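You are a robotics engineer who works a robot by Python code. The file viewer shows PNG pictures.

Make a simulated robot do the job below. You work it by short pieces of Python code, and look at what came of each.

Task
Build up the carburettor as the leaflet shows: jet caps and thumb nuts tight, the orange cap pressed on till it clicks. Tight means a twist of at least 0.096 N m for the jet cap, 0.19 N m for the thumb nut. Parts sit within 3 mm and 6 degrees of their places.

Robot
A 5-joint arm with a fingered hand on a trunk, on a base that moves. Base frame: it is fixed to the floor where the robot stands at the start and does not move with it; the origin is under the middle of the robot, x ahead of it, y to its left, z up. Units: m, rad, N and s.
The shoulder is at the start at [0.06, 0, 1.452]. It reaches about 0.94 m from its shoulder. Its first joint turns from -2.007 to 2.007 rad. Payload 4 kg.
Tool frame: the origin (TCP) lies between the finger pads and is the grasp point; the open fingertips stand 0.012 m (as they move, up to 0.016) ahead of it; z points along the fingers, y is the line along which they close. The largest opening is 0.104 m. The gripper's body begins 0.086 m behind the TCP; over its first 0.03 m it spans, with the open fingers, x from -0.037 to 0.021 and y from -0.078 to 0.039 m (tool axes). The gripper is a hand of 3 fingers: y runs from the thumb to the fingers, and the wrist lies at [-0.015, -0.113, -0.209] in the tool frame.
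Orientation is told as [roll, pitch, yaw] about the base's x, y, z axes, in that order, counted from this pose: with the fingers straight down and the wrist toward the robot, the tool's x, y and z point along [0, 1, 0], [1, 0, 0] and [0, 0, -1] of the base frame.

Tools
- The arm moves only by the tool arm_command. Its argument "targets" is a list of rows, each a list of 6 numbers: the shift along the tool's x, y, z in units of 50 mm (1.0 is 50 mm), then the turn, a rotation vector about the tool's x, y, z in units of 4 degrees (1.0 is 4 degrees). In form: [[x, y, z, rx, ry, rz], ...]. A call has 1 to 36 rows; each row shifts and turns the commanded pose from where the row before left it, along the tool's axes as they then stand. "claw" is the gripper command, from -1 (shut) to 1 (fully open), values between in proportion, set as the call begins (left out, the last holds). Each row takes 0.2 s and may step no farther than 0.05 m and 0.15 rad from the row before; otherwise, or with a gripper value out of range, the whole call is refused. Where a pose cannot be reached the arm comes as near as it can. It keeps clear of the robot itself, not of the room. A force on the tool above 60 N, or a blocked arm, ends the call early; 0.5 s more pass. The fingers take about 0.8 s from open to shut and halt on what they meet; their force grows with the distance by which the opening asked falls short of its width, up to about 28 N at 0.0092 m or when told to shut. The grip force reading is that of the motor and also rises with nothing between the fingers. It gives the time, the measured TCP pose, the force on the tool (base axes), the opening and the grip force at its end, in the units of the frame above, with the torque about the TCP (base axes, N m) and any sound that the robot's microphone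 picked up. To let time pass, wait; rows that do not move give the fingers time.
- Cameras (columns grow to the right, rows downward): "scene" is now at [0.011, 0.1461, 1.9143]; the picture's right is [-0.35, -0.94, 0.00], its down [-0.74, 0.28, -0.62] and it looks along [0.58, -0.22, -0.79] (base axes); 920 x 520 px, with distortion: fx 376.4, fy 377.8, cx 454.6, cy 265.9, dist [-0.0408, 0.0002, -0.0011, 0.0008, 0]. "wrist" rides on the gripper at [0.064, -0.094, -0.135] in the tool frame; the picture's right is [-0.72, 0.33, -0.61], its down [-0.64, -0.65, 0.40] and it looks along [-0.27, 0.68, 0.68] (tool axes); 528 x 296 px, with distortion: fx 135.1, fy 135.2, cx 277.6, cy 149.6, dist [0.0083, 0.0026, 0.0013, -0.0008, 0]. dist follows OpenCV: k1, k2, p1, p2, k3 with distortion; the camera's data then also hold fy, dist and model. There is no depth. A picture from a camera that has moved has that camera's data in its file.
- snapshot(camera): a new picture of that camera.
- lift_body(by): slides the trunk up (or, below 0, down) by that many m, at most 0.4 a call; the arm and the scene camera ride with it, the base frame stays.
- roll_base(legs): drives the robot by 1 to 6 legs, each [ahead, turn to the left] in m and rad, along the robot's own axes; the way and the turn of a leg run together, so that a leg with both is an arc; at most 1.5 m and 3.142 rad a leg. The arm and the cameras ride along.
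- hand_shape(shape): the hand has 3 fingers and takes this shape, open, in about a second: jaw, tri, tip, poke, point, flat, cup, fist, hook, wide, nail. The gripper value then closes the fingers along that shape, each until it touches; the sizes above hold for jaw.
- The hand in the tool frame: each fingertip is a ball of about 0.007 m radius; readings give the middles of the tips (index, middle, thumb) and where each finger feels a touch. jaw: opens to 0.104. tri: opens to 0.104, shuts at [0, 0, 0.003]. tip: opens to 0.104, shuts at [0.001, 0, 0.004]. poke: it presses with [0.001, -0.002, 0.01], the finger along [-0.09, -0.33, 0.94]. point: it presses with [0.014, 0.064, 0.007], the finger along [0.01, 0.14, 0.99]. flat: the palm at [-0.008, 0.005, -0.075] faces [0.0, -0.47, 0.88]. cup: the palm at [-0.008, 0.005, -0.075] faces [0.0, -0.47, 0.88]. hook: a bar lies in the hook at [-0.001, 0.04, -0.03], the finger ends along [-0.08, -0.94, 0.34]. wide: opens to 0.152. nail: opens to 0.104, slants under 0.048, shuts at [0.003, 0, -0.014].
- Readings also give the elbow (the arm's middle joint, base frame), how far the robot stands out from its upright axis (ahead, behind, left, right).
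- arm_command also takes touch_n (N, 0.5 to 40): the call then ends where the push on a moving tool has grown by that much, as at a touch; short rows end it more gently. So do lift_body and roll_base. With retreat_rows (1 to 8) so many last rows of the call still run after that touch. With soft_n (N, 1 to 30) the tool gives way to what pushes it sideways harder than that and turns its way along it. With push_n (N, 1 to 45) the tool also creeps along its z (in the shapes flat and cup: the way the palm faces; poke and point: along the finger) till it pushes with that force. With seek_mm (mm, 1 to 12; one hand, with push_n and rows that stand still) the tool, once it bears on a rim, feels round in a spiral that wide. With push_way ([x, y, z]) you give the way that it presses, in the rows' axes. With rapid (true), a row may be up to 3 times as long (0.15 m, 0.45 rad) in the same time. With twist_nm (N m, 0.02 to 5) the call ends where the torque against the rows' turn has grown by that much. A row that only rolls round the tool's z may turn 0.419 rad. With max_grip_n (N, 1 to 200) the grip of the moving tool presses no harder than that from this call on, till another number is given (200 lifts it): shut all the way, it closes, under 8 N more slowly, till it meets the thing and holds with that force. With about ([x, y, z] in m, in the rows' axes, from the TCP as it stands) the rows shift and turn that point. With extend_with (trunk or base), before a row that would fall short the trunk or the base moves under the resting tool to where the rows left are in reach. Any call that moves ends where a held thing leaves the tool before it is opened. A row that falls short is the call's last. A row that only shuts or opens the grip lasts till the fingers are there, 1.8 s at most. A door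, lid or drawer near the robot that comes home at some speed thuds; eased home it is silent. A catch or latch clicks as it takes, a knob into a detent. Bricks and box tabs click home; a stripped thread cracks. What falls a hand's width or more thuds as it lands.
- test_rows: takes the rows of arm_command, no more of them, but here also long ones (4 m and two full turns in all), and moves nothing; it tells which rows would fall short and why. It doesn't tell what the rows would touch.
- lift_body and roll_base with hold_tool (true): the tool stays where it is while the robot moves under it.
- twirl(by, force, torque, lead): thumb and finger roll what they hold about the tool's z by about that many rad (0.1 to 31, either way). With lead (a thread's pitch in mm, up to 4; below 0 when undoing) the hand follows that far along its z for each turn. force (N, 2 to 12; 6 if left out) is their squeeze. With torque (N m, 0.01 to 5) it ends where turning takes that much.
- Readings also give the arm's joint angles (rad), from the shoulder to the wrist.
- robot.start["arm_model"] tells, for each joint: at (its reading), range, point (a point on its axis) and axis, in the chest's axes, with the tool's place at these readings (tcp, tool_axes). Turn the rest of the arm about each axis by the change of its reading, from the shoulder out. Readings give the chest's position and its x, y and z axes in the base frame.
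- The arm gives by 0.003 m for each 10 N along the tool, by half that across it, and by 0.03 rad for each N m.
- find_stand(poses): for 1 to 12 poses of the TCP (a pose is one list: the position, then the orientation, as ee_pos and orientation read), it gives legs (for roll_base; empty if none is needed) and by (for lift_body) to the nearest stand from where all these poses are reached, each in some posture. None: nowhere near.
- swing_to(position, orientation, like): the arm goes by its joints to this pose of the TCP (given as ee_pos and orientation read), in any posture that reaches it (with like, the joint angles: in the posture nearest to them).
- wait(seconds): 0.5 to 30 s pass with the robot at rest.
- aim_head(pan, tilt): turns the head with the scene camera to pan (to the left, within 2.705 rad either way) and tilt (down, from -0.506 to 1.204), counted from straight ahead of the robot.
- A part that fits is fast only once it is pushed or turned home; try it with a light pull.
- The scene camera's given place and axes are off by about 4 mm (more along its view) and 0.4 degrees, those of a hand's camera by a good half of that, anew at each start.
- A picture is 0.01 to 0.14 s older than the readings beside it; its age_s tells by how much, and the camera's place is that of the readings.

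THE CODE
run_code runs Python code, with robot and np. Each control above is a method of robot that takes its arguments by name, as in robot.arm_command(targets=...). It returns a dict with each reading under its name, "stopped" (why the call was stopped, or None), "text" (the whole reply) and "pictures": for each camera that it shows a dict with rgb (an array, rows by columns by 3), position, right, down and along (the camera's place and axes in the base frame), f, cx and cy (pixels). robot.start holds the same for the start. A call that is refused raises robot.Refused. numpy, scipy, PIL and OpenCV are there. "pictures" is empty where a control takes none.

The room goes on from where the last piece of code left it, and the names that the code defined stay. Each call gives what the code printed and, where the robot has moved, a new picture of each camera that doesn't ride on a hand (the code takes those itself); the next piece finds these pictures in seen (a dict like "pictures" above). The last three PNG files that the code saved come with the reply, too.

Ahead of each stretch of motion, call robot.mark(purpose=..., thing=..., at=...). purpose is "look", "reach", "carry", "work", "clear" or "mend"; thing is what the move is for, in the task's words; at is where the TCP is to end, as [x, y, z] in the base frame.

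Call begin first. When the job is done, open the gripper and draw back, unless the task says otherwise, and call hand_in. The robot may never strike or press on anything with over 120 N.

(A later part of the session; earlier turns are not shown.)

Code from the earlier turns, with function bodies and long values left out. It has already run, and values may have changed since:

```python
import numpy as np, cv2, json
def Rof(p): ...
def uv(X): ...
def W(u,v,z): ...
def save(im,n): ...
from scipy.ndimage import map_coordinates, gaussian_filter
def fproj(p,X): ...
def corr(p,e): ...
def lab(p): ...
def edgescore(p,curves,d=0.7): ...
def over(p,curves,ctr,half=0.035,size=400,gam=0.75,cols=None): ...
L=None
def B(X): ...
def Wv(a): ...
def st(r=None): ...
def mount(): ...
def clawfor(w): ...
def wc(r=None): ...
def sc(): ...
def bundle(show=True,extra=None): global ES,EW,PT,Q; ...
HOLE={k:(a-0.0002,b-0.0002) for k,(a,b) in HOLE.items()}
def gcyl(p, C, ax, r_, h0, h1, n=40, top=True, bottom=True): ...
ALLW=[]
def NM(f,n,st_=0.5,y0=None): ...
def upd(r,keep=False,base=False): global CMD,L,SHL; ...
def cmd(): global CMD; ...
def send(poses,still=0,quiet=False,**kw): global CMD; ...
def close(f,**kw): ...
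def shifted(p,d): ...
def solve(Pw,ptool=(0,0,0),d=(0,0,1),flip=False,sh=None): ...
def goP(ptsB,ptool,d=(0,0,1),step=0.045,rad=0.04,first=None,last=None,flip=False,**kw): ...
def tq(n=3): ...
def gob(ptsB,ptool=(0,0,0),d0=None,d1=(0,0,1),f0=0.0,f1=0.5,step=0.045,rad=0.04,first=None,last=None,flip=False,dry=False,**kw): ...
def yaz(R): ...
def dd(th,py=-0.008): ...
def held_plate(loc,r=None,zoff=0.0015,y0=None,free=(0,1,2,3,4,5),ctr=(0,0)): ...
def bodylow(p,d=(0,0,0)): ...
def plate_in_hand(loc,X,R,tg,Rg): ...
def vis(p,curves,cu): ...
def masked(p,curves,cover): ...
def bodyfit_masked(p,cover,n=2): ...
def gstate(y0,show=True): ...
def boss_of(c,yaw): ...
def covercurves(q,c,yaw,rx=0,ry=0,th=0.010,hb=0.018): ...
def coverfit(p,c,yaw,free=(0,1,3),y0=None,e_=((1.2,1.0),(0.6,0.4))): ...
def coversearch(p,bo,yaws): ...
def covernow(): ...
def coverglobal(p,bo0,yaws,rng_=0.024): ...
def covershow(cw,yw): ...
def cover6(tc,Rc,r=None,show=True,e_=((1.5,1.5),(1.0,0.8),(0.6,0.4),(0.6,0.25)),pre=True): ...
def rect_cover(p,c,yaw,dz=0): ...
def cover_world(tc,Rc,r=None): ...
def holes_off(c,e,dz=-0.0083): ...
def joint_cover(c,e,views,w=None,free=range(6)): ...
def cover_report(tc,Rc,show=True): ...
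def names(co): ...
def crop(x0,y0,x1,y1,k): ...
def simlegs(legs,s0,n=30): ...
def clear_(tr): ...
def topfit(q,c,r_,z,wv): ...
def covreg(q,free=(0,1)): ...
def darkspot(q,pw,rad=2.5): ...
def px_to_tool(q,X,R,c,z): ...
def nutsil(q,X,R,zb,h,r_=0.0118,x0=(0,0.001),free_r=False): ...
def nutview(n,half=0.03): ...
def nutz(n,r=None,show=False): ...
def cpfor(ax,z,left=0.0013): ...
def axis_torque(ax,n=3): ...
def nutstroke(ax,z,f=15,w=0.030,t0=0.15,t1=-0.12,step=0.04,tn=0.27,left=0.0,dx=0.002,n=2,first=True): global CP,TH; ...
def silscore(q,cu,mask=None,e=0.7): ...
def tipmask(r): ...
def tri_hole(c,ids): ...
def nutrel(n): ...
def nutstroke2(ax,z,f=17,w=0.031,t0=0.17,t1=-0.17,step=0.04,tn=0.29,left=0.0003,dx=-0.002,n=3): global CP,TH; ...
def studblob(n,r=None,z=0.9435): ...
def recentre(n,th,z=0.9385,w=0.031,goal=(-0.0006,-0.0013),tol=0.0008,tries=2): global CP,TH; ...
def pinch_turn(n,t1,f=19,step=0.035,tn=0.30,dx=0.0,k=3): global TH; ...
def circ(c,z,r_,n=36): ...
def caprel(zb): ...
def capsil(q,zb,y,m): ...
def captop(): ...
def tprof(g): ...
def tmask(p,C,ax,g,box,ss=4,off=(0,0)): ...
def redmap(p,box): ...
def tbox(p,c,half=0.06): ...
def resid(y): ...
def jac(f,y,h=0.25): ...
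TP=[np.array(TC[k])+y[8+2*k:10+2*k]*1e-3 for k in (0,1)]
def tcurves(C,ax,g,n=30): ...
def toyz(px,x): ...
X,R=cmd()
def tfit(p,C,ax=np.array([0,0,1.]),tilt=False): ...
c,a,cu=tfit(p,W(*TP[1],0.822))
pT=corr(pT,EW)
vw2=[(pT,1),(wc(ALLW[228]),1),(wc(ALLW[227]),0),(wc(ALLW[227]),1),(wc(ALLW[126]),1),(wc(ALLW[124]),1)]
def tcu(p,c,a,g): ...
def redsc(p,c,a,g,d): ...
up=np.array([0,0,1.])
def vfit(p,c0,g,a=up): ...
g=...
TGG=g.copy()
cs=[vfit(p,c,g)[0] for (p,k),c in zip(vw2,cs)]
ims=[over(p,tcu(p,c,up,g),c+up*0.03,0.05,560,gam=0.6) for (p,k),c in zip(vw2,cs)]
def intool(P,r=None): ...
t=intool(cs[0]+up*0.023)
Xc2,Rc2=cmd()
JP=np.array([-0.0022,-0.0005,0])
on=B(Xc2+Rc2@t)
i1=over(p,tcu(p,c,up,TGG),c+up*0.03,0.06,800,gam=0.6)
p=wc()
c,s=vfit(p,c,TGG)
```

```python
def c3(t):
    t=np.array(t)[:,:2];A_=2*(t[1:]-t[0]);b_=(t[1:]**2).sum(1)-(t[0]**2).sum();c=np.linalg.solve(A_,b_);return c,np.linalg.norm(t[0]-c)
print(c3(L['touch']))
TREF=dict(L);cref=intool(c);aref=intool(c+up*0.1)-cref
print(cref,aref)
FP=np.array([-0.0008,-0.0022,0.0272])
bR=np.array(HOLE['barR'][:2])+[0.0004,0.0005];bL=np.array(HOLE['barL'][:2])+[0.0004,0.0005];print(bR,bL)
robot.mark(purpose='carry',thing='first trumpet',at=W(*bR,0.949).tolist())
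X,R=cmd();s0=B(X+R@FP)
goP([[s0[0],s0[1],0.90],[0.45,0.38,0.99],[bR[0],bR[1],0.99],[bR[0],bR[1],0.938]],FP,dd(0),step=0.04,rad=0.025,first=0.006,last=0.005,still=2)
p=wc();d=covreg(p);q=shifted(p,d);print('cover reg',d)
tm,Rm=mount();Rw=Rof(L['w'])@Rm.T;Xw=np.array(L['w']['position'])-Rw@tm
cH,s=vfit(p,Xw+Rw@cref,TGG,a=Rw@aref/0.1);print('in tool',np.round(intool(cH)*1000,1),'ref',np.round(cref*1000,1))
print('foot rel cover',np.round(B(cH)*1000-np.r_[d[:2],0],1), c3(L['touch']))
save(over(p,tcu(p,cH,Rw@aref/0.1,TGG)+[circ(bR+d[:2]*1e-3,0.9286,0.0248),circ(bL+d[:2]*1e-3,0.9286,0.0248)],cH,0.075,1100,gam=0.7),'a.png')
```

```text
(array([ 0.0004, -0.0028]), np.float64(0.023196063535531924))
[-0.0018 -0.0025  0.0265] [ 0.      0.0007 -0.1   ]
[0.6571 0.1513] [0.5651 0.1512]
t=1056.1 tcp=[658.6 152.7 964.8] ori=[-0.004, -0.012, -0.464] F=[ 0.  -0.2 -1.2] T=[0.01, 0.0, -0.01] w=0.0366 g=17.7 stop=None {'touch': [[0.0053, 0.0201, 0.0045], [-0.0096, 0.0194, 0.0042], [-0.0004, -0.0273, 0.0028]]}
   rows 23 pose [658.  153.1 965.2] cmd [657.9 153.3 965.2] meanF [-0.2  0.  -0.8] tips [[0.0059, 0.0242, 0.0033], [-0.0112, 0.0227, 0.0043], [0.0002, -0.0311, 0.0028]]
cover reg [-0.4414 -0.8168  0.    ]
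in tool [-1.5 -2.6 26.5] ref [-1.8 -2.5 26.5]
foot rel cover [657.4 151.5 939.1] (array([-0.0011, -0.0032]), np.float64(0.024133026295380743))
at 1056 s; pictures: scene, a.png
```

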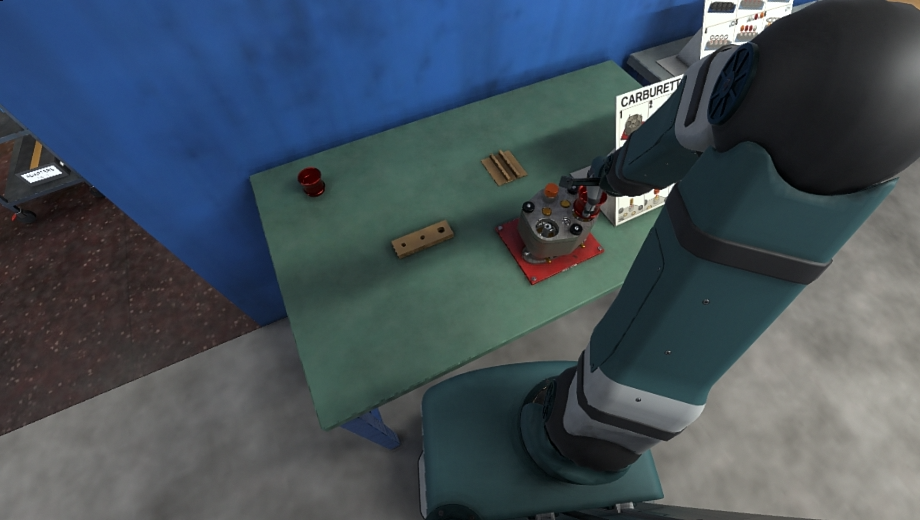

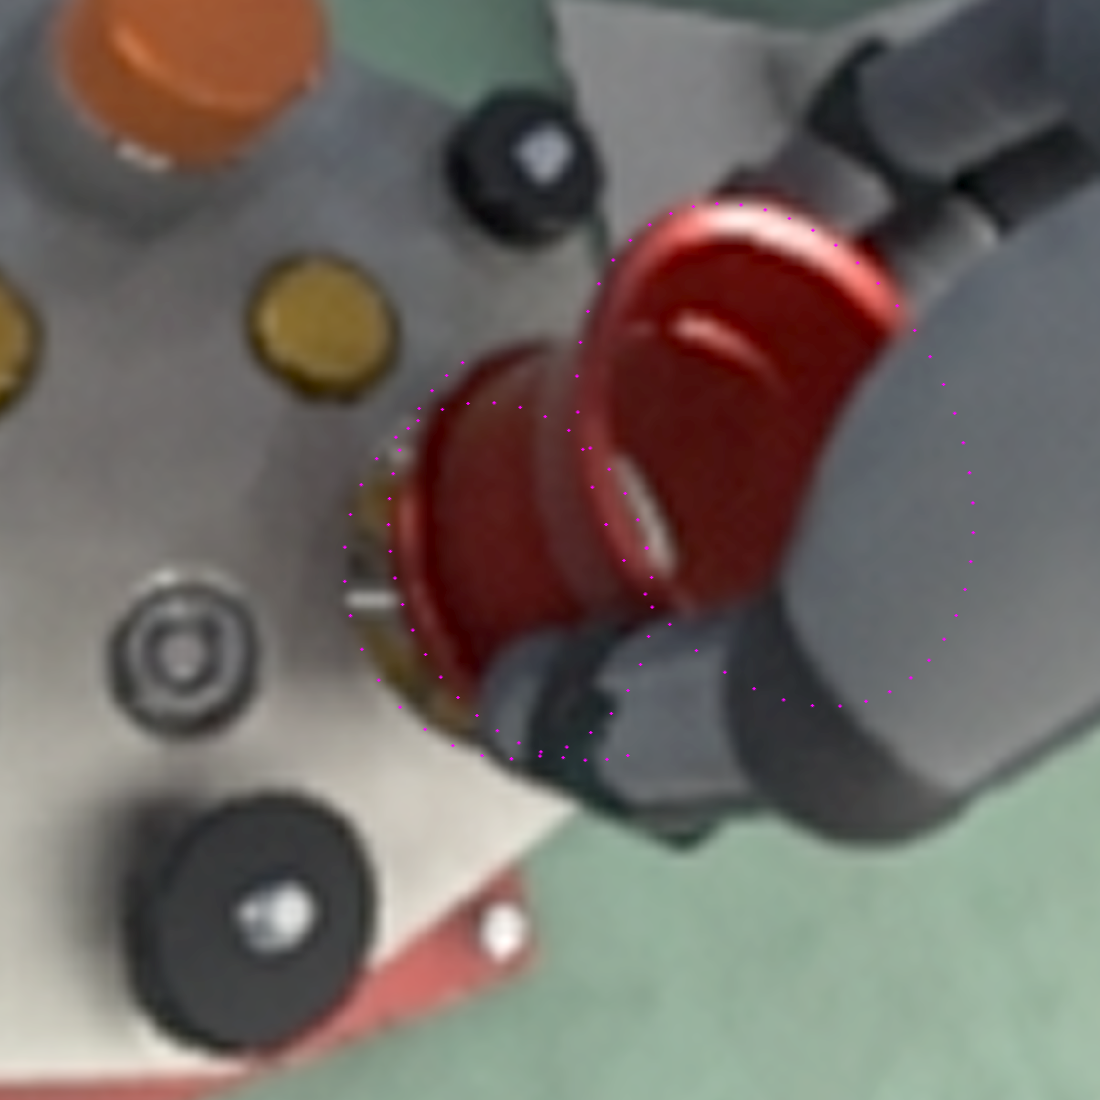

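```python
X,R=cmd();s0=B(X);u0,v0=s0[0]-0.0002,s0[1]-0.0001
zs=np.r_[0.961,0.958,np.arange(0.9565,0.9435,-0.0015)]
send([solve(W(u0,v0,z),(0,0,0),dd(0)) for z in zs],touch_n=3)
print(L.get('heard'))
def tcheck(b,name='a.png'):
    p=wc();d=covreg(p)
    tm,Rm=mount();Rw=Rof(L['w'])@Rm.T;Xw=np.array(L['w']['position'])-Rw@tm
    cH,s=vfit(p,Xw+Rw@cref,TGG,a=Rw@aref/0.1);print('in tool',np.round(intool(cH)*1000,1),'ref',np.round(cref*1000,1))
    print('foot rel cover',np.round(B(cH)*1000-np.r_[d[:2],0],1),'target',np.round(b*1000,1))
    save(over(p,tcu(p,cH,Rw@aref/0.1,TGG)+[circ(b+d[:2]*1e-3,0.9286,0.0248)],cH,0.075,1100,gam=0.7),name);return B(cH)-np.r_[d[:2]*1e-3,0]
tcheck(bR)
```

```text
t=1057.8 tcp=[657.6 152.6 956.2] ori=[-0.004, -0.012, -0.464] F=[-0.7  0.3  0.3] T=[-0.02, 0.0, 0.0] w=0.0345 g=18.0 stop=stopped in row 6: the force on the tool changed by as much as was asked; the commanded pose now lies on the row's line, as far along as the tool got {'touch': [[0.0045, 0.0202, 0.0046], [-0.0094, 0.0183, 0.007], [0.0012, -0.0266, 0.0023]]}
   rows 11 pose [658.1 153.1 956.3] cmd None meanF  tips [[0.0065, 0.0221, 0.0035], [-0.0117, 0.0214, 0.004], [0.0006, -0.0304, 0.0031]]
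None
in tool [-1.  -3.6 26.5] ref [-1.8 -2.5 26.5]
foot rel cover [656.1 151.6 929.8] target [657.1 151.3]
at 1058 s; pictures: scene, a.png
```

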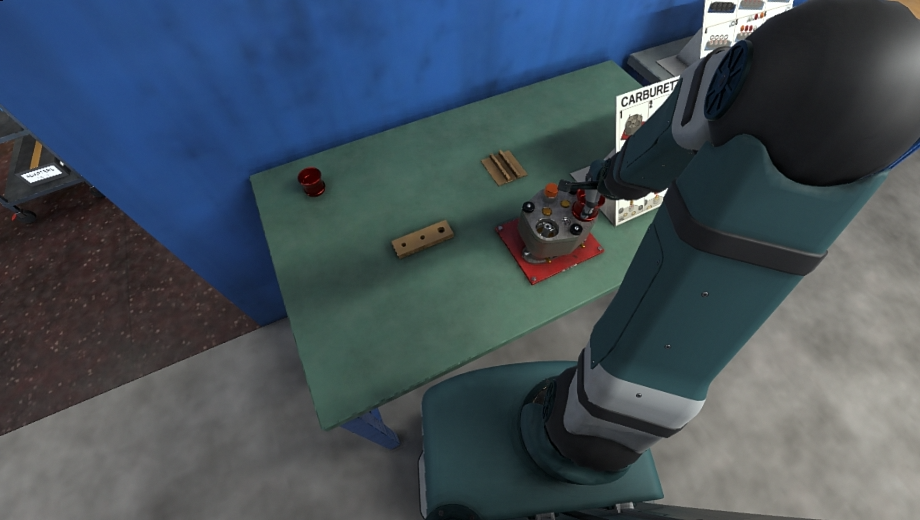

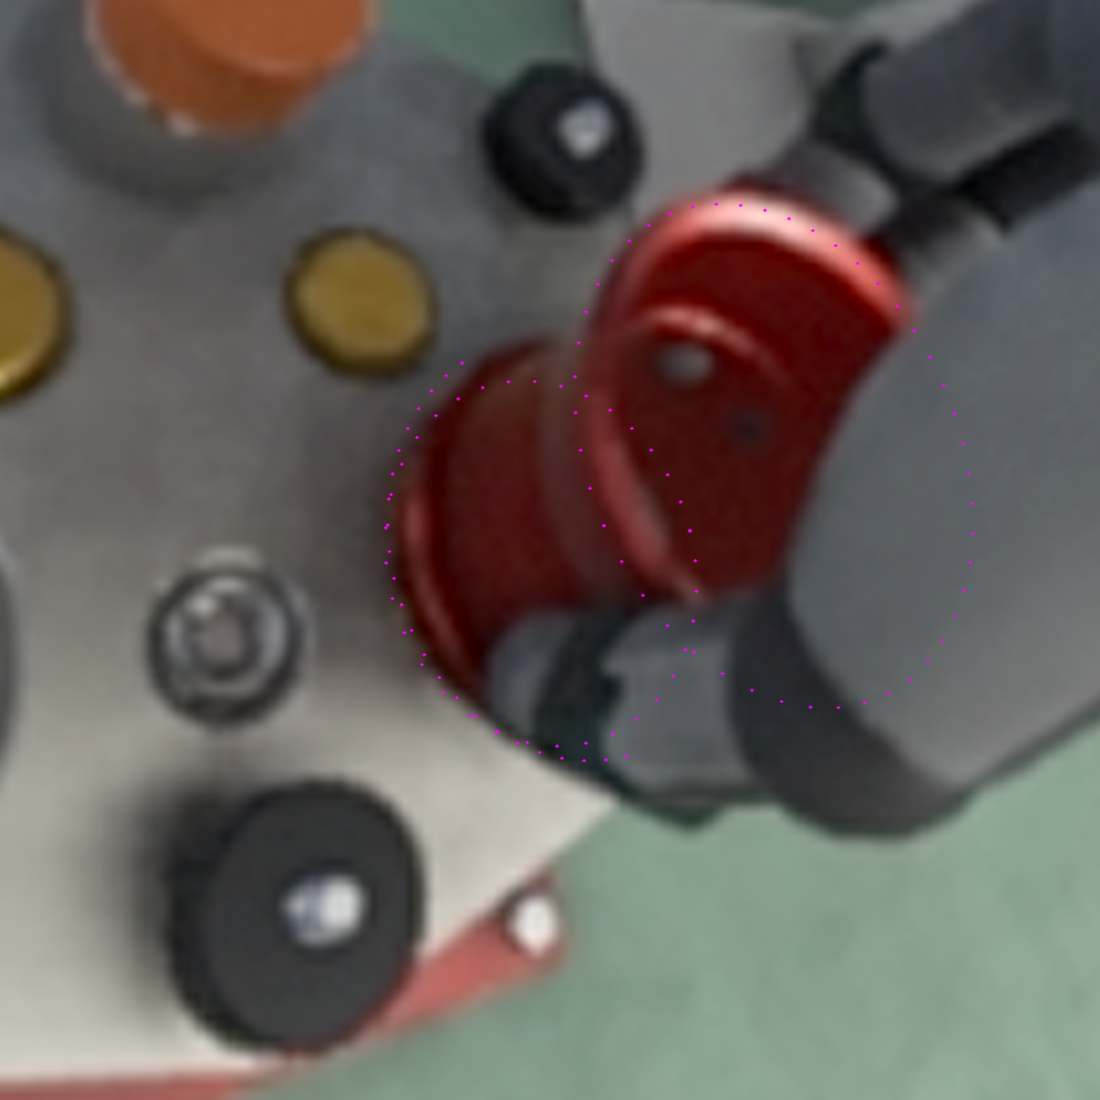

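```python
rA,rB=ALLW[-2],ALLW[-1]
def toolcam(r):
    "picture with its pose given in the tool frame"
    p=wc(r);tm,Rm=mount();Rw=Rof(r['w'])@Rm.T;Xw=np.array(r['w']['position'])-Rw@tm;return p,Xw,Rw
ims=[]
for r in (TREF,rA,rB):
    p,Xw,Rw=toolcam(r);ims.append(over(p,[],Xw+Rw@[0,0,0.005],0.05,640,gam=0.6))
save(np.hstack(ims),'a.png')
a_=over(*[toolcam(rA)[0]],[],toolcam(rA)[1]+toolcam(rA)[2]@[0,0,0.005],0.05,1000,gam=0.7);b_=over(toolcam(rB)[0],[],toolcam(rB)[1]+toolcam(rB)[2]@[0,0,0.005],0.05,1000,gam=0.7)
save(np.dstack([a_[...,0],b_[...,0],b_[...,0]]),'b.png')
save(over(sc(),[],W(*bR,0.945),0.06,900,gam=0.7),'c.png')
```

```text
at 1058 s; pictures: a.png, b.png, c.png
```

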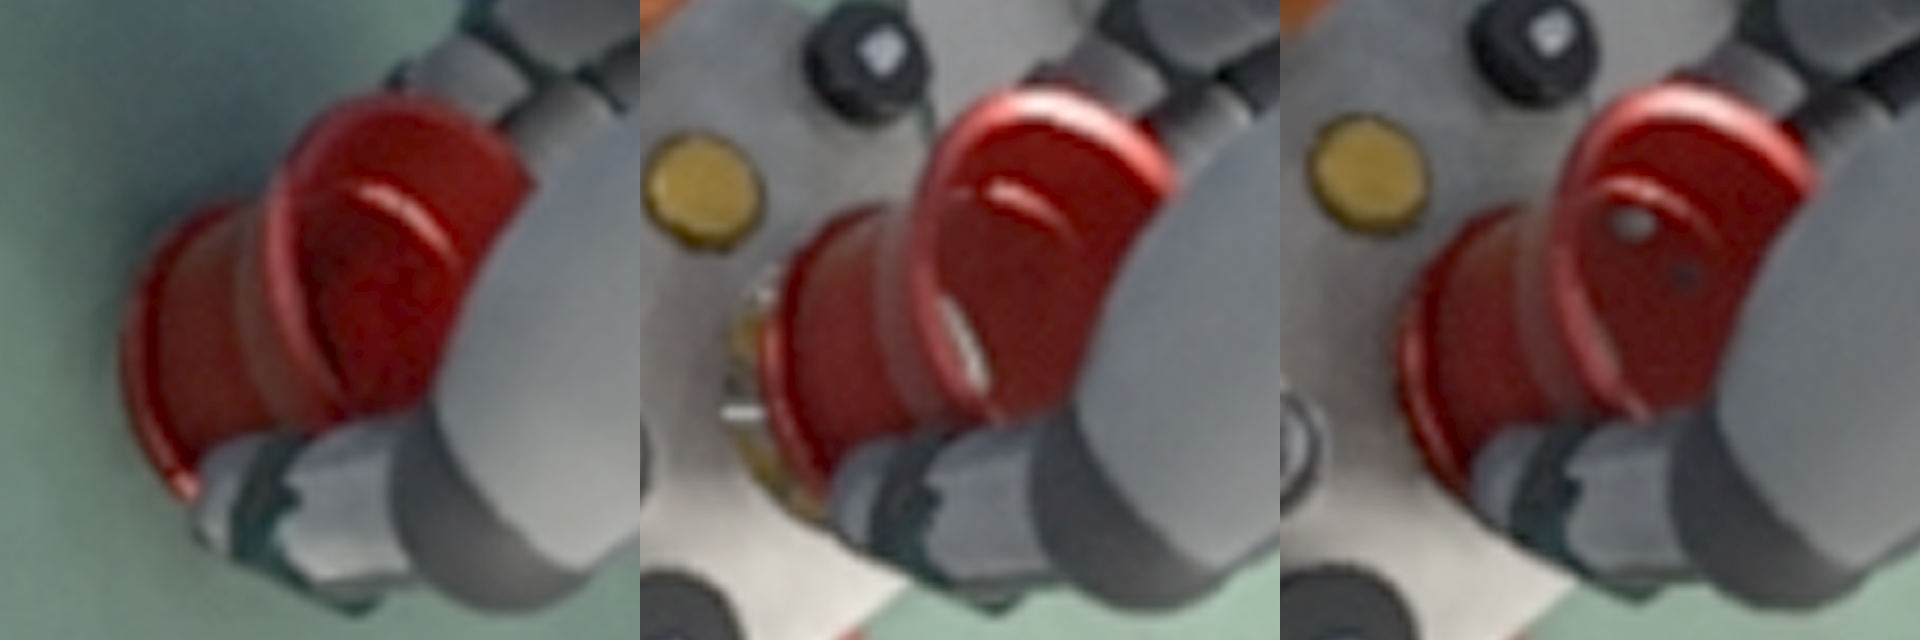

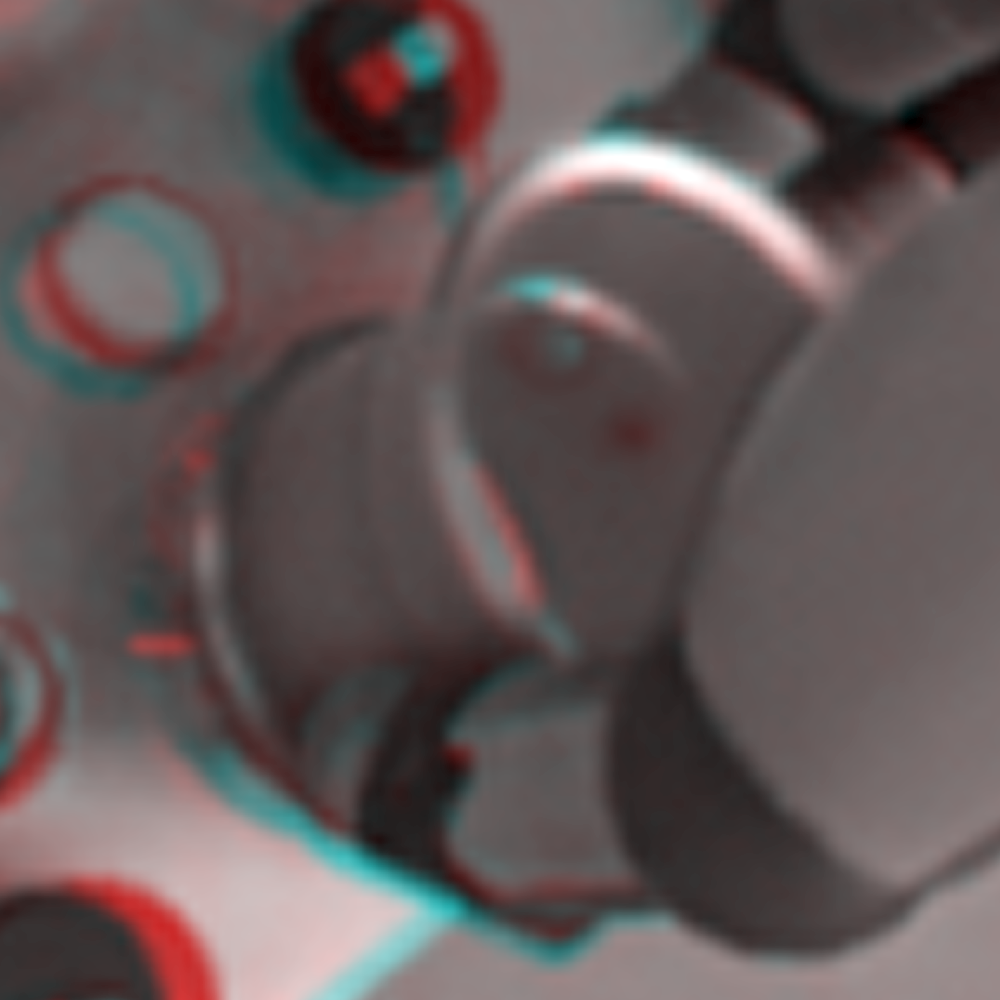

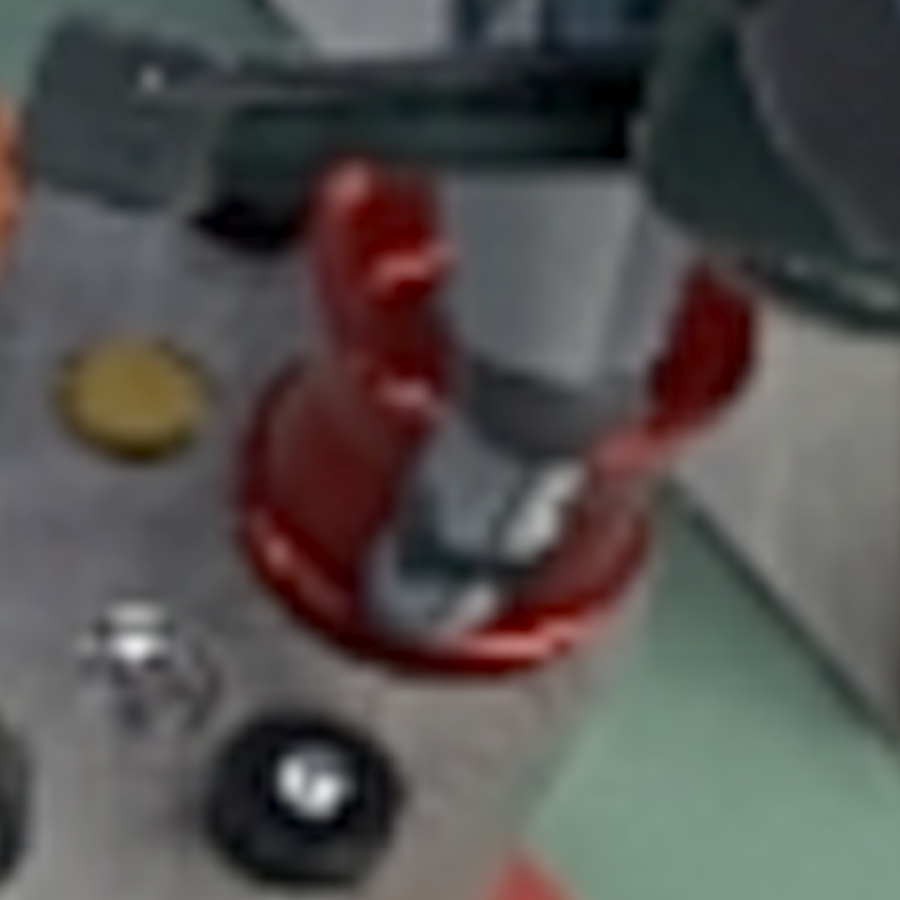

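```python
def arcs(p,c,a,g,spec):
    rr,zr,rc,zc,rw=np.array(g)*1e-3
    dv=p['position']-c;e1=dv-a*(dv@a);e1/=np.linalg.norm(e1);e2=np.cross(a,e1)
    ring=lambda r_,z,an:c+a*z+r_*(np.outer(np.cos(an),e1)+np.outer(np.sin(an),e2))
    return [(ring(*((rr,zr) if k=='r' else (rc,zc)),np.radians(np.linspace(a0,a1,int(abs(a1-a0)/4)))),c+a*(zr if k=='r' else zc)) for k,a0,a1 in spec]
def asc(p,c,a,g,spec,d):
    F=p.setdefault('_red2',lab(p)[...,1].copy());S=[]
    for cu,cc in arcs(p,c,a,g,spec):
        q=fproj(p,cu);t=np.gradient(q,axis=0);t/=np.linalg.norm(t,axis=1)[:,None];nn=np.c_[t[:,1],-t[:,0]]
        nn*=np.sign(((q-fproj(p,cc))*nn).sum(1))[:,None];A_=q-d*nn;B_=q+d*nn
        S.append(np.sqrt(np.maximum(0,map_coordinates(F,[A_[:,1],A_[:,0]],order=3)-map_coordinates(F,[B_[:,1],B_[:,0]],order=3))+1))
    return np.concatenate(S).mean()
def afit(p,c0,g,spec,a=up):
    f=lambda d,e:-asc(p,c0+np.r_[d*1e-3,0],a,g,spec,e)
    d=NM(lambda d:f(d,1.0),2,0.8);d=NM(lambda d:f(d,0.6),2,0.3,d);return c0+np.r_[d*1e-3,0]
# calibrate radii on the unhidden picture
full=[('r',-70,-230),('r',70,100),('c',-85,75)]
def f(y): return -asc(pT,cs[0]+np.r_[y[:2]*1e-3,0],up,TGG+[y[2],0,y[3],y[4],0],full,0.6)
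y=NM(f,5,0.5);y=NM(f,5,0.3,y);G2=TGG+[y[2],0,y[3],y[4],0];cT=cs[0]+np.r_[y[:2]*1e-3,0];print(np.round(G2,1),B(cT)*1000)
spec=[('r',-75,-190),('c',-90,25)]
ims=[over(pT,[a for a,_ in arcs(pT,cT,up,G2,full)],cT+up*0.03,0.05,700,gam=0.6)]
for r,zf,b in((TREF,0.822,None),(rA,None,bR),(rB,0.9286,bR)):
    p,Xw,Rw=toolcam(r);c0=Xw+Rw@cref
    if zf: c0[2]=zf
    c_=afit(p,c0,G2,spec,a=Rw@aref/0.1);d=covreg(p) if b is not None else np.zeros(3)
    print(np.round(intool(c_,r)*1000,1),np.round(B(c_)*1000-d,1))
    ims.append(over(p,[a for a,_ in arcs(p,c_,Rw@aref/0.1,G2,spec)],c_+up*0.025,0.05,700,gam=0.6))
    if r is rA:
        for nm,bb,an in (('barR',bR,None),('barL',bL,None)):
            def hc(y):
                cc=bb+(d[:2]+y[:2])*1e-3;cu=uv(p['position'])-cc;a0=np.arctan2(cu[1],cu[0]);an=a0+np.radians(np.linspace(-45,35,25) if nm=='barR' else np.linspace(0,360,60))
                r_=0.0248+(y[2]*1e-3 if len(y)>2 else 0);return [W(cc[0]+r_*np.cos(an),cc[1]+r_*np.sin(an),0.9286)]
            y=NM(lambda y:-edgescore(p,hc(y),0.7),2 if nm=='barR' else 3,0.4);print(nm,np.round(y,2))
save(np.vstack([np.hstack(ims[:2]),np.hstack(ims[2:])]),'a.png')
q=sc();d=covreg(q);sp=[('c',-100,-15),('c',15,95)]
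c_=afit(q,W(*bR,0.9286),G2,sp);print('scene',np.round(B(c_)*1000-d,1),d)
save(over(q,[a for a,_ in arcs(q,c_,up,G2,sp)]+[circ(bL+d[:2]*1e-3,0.9286,0.0248)],W(0.62,0.15,0.935),0.085,1100,gam=0.7),'b.png')
```

```text
[28.9 51.  28.4  9.4 23. ] [270.0799 585.0526 822.    ]
[-2.2 -2.4 26.5] [269.8 585.1 822. ]
[-1.8 -2.1 26.5] [658.  151.8 939.1]
barR [0.52 0.16]
barL [-0.04 -0.09 -0.18]
[-1.8 -0.7 27.7] [658.6 153.2 928.6]
scene [657.3 151.1 928.6] [-0.7852 -1.9642  0.    ]
at 1058 s; pictures: a.png, b.png
```

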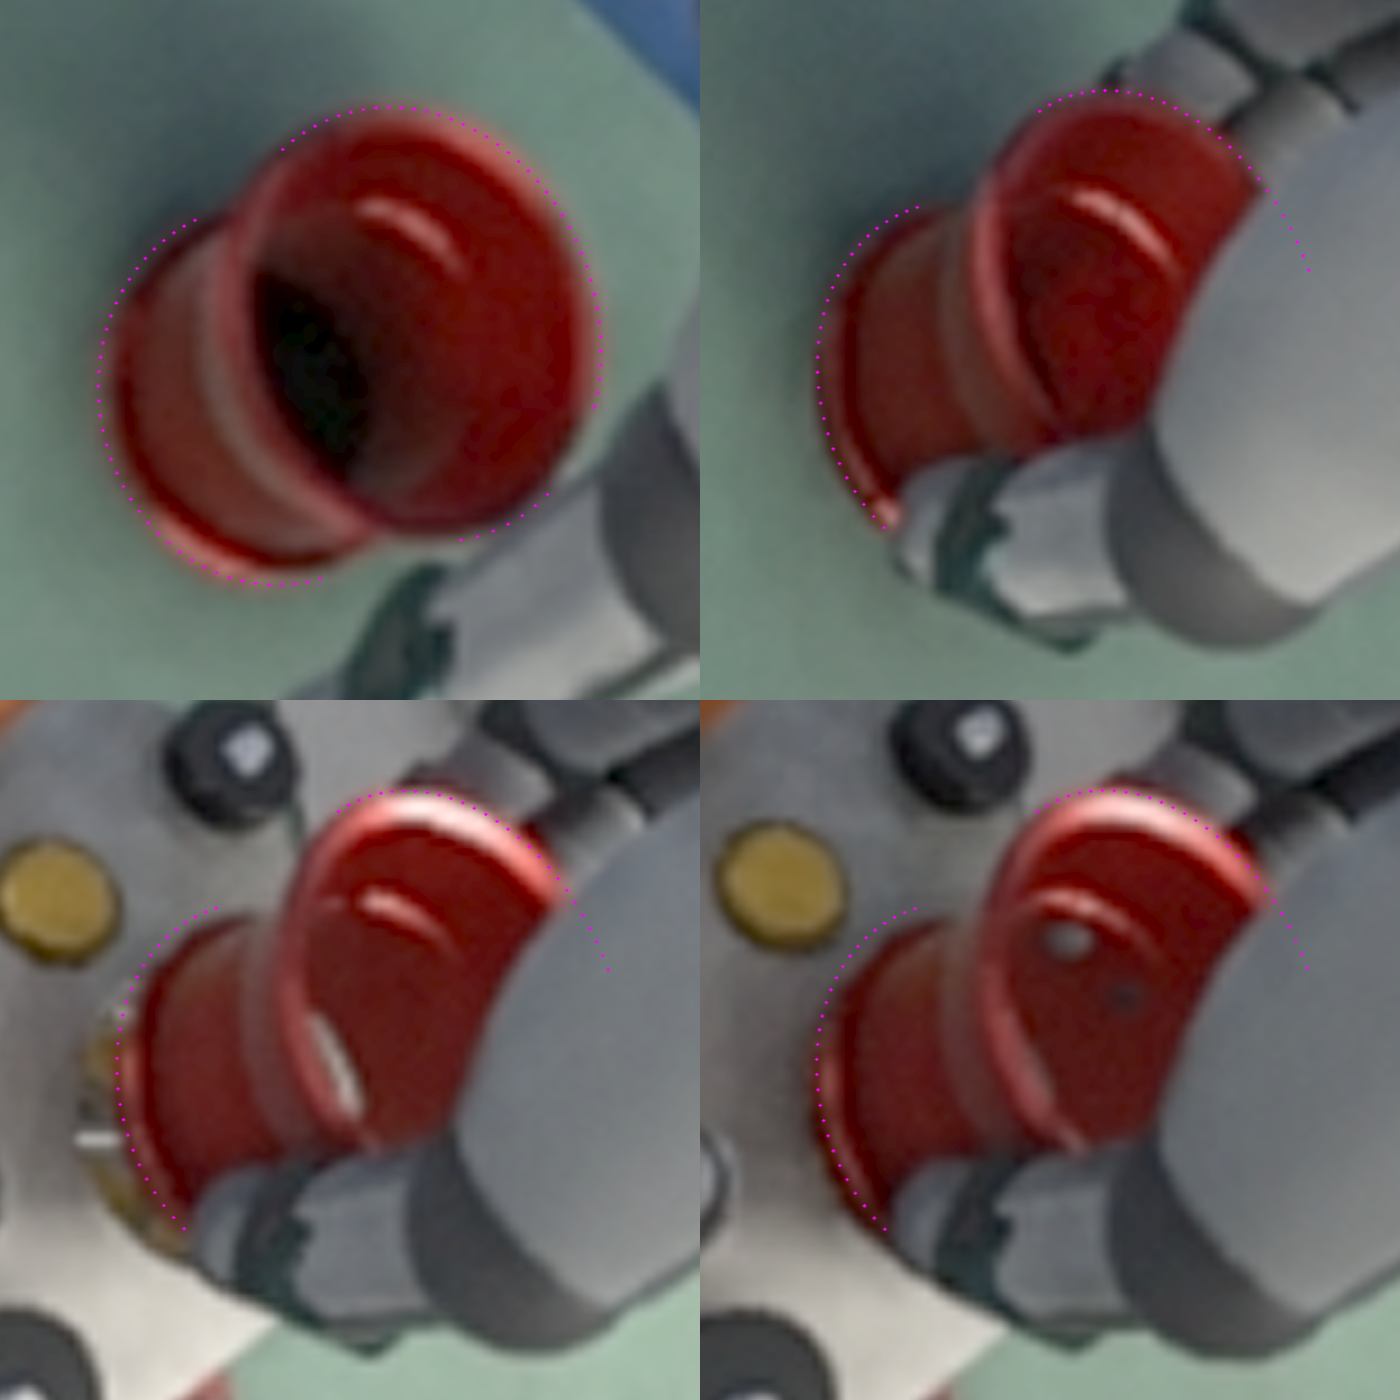

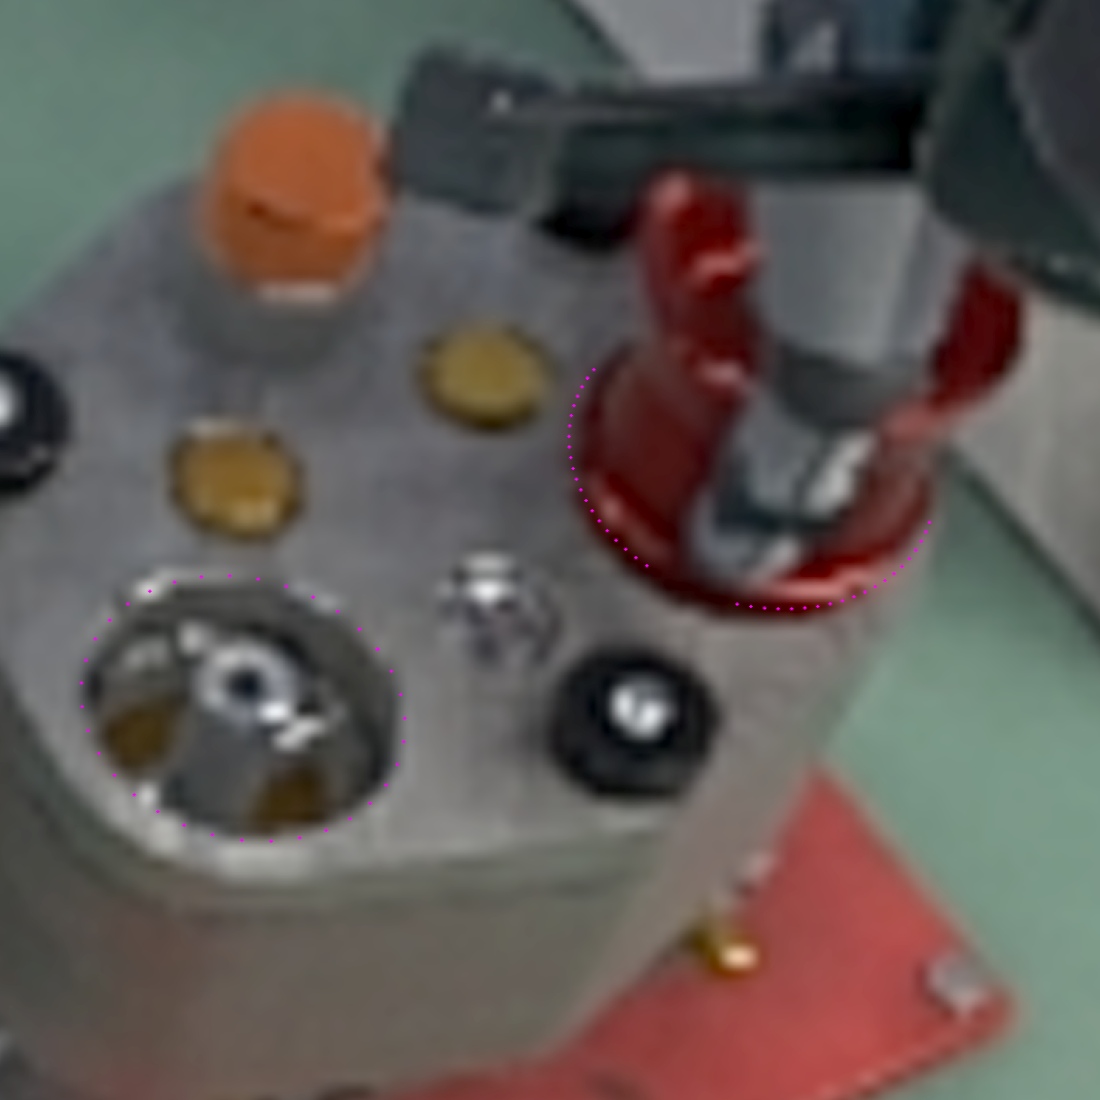

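```python
robot.mark(purpose='work',thing='first trumpet',at=W(0.658,0.153,0.949).tolist())
r=robot.arm_command(targets=[[0]*6]*3,push_n=6,seek_mm=3);upd(r);st();print(r['text'])
tcheck(bR)
```

```text
t=1075.3 tcp=[657.1 153.2 946.9] ori=[0.002, -0.019, -0.469] F=[ 0.8 -0.5  6.8] T=[-0.1, -0.16, -0.06] w=0.0338 g=18.2 stop=None {'touch': [[0.0041, 0.0193, 0.0043], [-0.0089, 0.0193, 0.0052], [-0.0006, -0.0268, 0.0029]], 'the tool went since the first touch': [0.0001, 0.0015, -0.001]}
time: 1075.3
ee_pos: [0.7031, -0.393, 0.9469]
orientation: [0.002, -0.019, -0.469]
force: [-0.3, -0.9, 6.8]
mean force: [0.61, 0.69, 3.35]
wrist_torque: [-0.1, -0.16, -0.06]
gripper_width: 0.0338
grip_force: 18.2
shape: jaw
fingertips: [[0.0045, 0.0214, 0.0039], [-0.0111, 0.0226, 0.0042], [-0.0009, -0.0301, 0.0031]]
touch: [[0.0041, 0.0193, 0.0043], [-0.0089, 0.0193, 0.0052], [-0.0006, -0.0268, 0.0029]]
joint angles: [0.387, 0.269, 0.0, 2.346, 0.0, -0.136, 0.003]
elbow: [0.4055, -0.2591, 1.4418]
joints allow a turn about the tool's z of: [0.0, 0.0]
the tool went since the first touch: [0.0001, 0.0015, -0.001]
trunk travel left (down, up): [-0.637, 0.353]
robot x, y, heading: [0.2336, -0.1974, -0.077]
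stands out: [0.54, 0.286, 0.326, 0.326]
chest position: [0.2312, -0.1989, 1.1249]
chest axes: [[0.997, -0.0775, 0.0004], [0.0775, 0.997, -0.0001], [-0.0004, 0.0001, 1.0]]
head pan, tilt: [-0.098, 1.052]
in tool [-3.7  1.5 26.6] ref [-1.8 -2.5 26.5]
foot rel cover [660.2 154.9 920.6] target [657.1 151.3]
at 1075 s; pictures: scene, a.png
```

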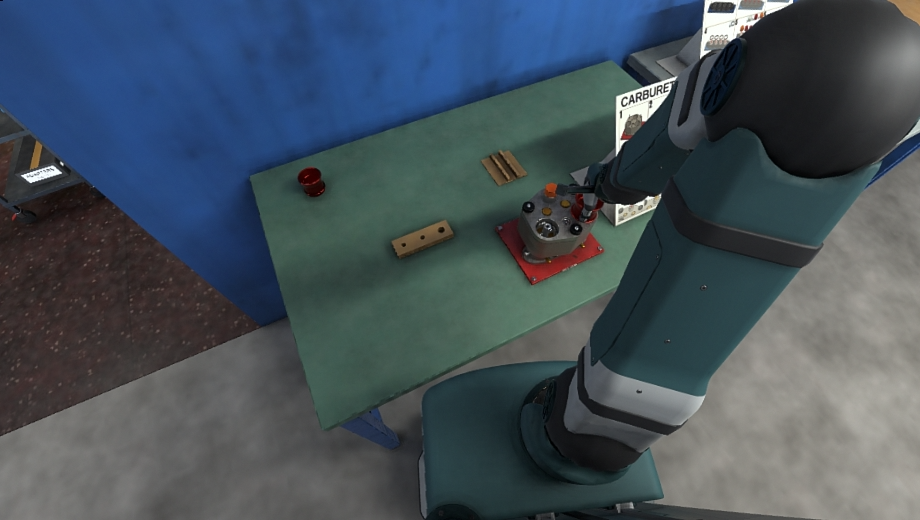

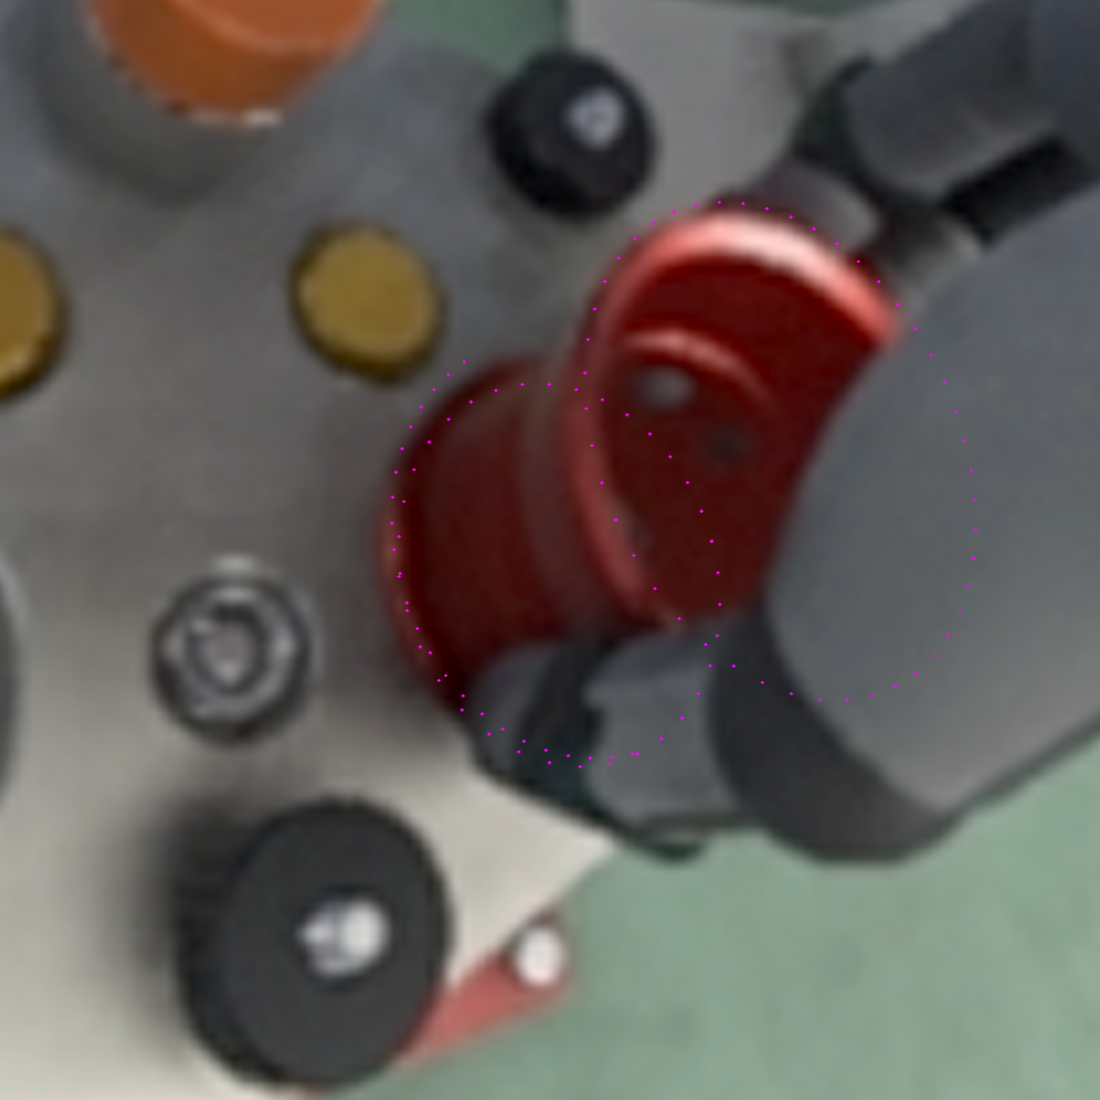

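```python
robot.mark(purpose='clear',thing='first trumpet',at=W(0.657,0.153,1.0).tolist())
X,R=cmd();s0=B(X);print(s0*1000)
u0,v0=0.6572,0.1528
send([solve(W(u0,v0,z),(0,0,0),dd(0)) for z in (0.9475,0.948,0.951,0.956)],claw=clawfor(0.06))
p=wc();d=covreg(p);q=shifted(p,d)
best=max([(asc(q,W(*bR,z),up,G2,spec,0.6),z) for z in np.arange(0.915,0.932,0.0002)]);print('foot z',best)
save(over(q,[a for a,_ in arcs(q,W(*bR,best[1]),up,G2,spec)],W(*bR,0.945),0.07,1000,gam=0.7),'a.png')
```

```text
[655.5123 154.07   943.6747]
t=1076.6 tcp=[657.3 151.9 955.2] ori=[-0.001, -0.011, -0.468] F=[-0.8  0.6 -0.9] T=[0.01, -0.01, 0.02] w=0.0612 g=0.1 stop=None 
   rows 4 pose [657.6 152.4 955.9] cmd [657.2 152.8 956. ] meanF  tips [[0.0067, 0.0367, 0.0045], [-0.0108, 0.0374, 0.0039], [0.0, -0.0388, 0.0031]]
foot z (np.float32(3.10272), np.float64(0.9235999999999991))
at 1077 s; pictures: scene, a.png
```

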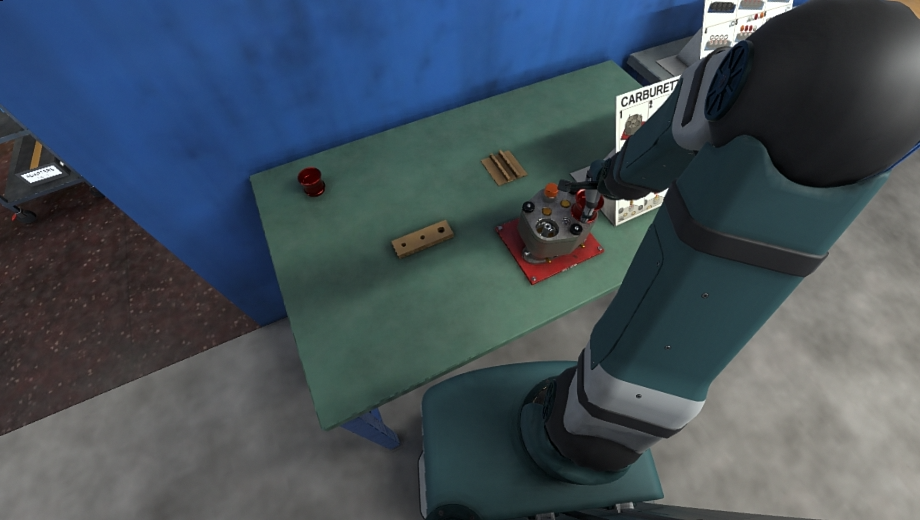

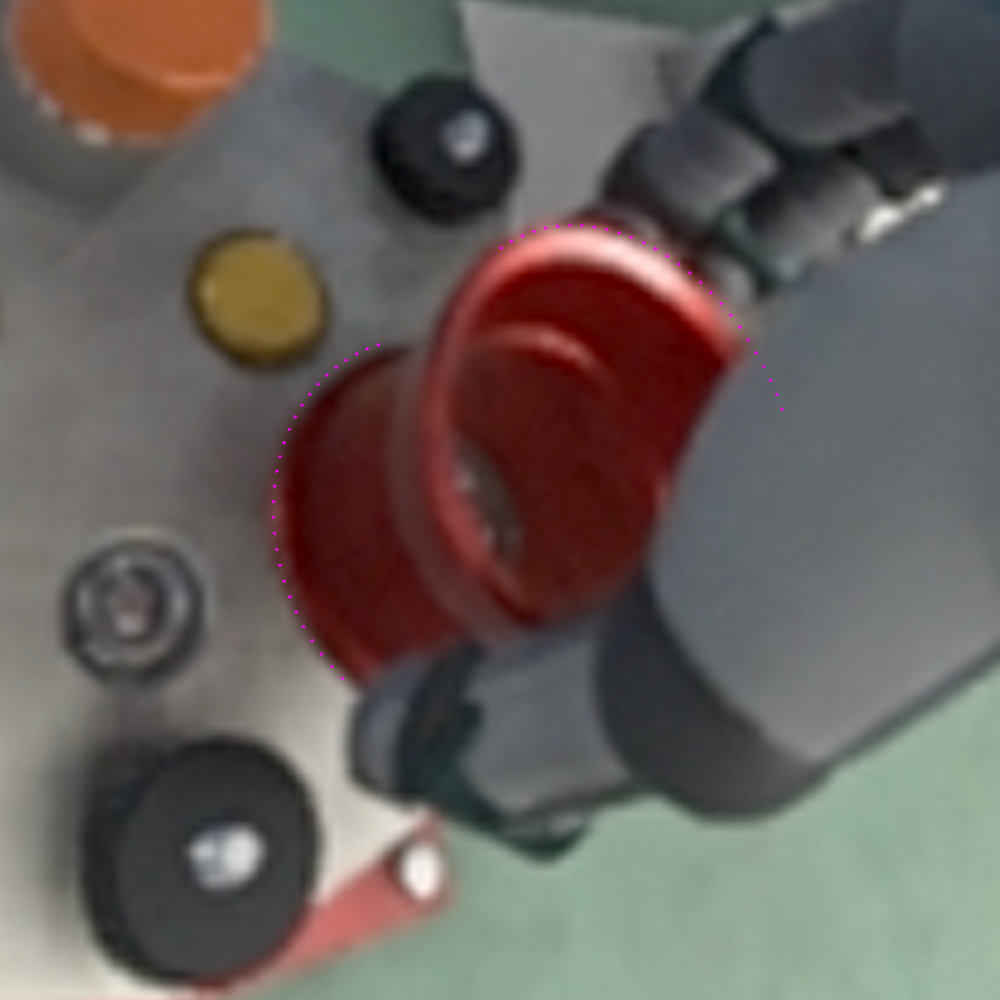

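```python
T1=np.array([0.1525,0.572])
robot.mark(purpose='reach',thing='second trumpet',at=W(*T1,0.849).tolist())
X,R=cmd();s0=B(X+R@JP)
goP([[s0[0]-0.001,s0[1]-0.001,1.015],[0.45,0.36,1.0],[T1[0]+0.01,T1[1]-0.008,0.945],[T1[0],T1[1],0.90]],JP,dd(0),step=0.045,rad=0.025,first=0.006,last=0.008,still=1,claw=clawfor(0.078))
p=wc();c=afit(p,W(*T1,0.822),G2,full);t=intool(c+up*0.023);Xc2,Rc2=cmd();on=B(Xc2+Rc2@t);print(B(c)*1000,np.round(t*1000,1),on*1000)
save(over(p,[a for a,_ in arcs(p,c,up,G2,full)],c+up*0.03,0.06,800,gam=0.6),'a.png')
q=sc();d=covreg(q);q=shifted(q,d)
sp2=[('r',60,300),('c',-90,90)]
def f(y): 
    a=up+np.r_[y[3:5]*0.02,0] if len(y)>3 else up
    return -asc(q,W(*bR,0.922)+y[:3]*1e-3*[1,1,1],a/np.linalg.norm(a),G2,sp2,0.6)
best=max([(asc(q,W(*bR,z),up,G2,sp2,0.6),z) for z in np.arange(0.915,0.932,0.0002)]);print('foot z',best)
save(over(q,[a for a,_ in arcs(q,W(*bR,best[1]),up,G2,sp2)],W(0.63,0.15,0.945),0.085,1000,gam=0.7),'b.png')
```

```text
t=1080.8 tcp=[148.8 571.8 898.8] ori=[-0.002, -0.009, 0.534] F=[-0.2  0.8 -0.4] T=[-0.02, -0.04, -0.01] w=0.078 g=0.2 stop=None 
   rows 20 pose [149.5 571.8 899.1] cmd [150.2 571.9 900. ] meanF  tips [[0.0057, 0.0465, 0.0034], [-0.0107, 0.0462, 0.0047], [0.0, -0.0465, 0.0033]]
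[152.7972 570.7024 822.    ] [-2.3 -2.3 54.3] [152.8849 570.6931 845.6764]
foot z (np.float32(3.3216112), np.float64(0.9219999999999993))
at 1081 s; pictures: scene, a.png, b.png
```

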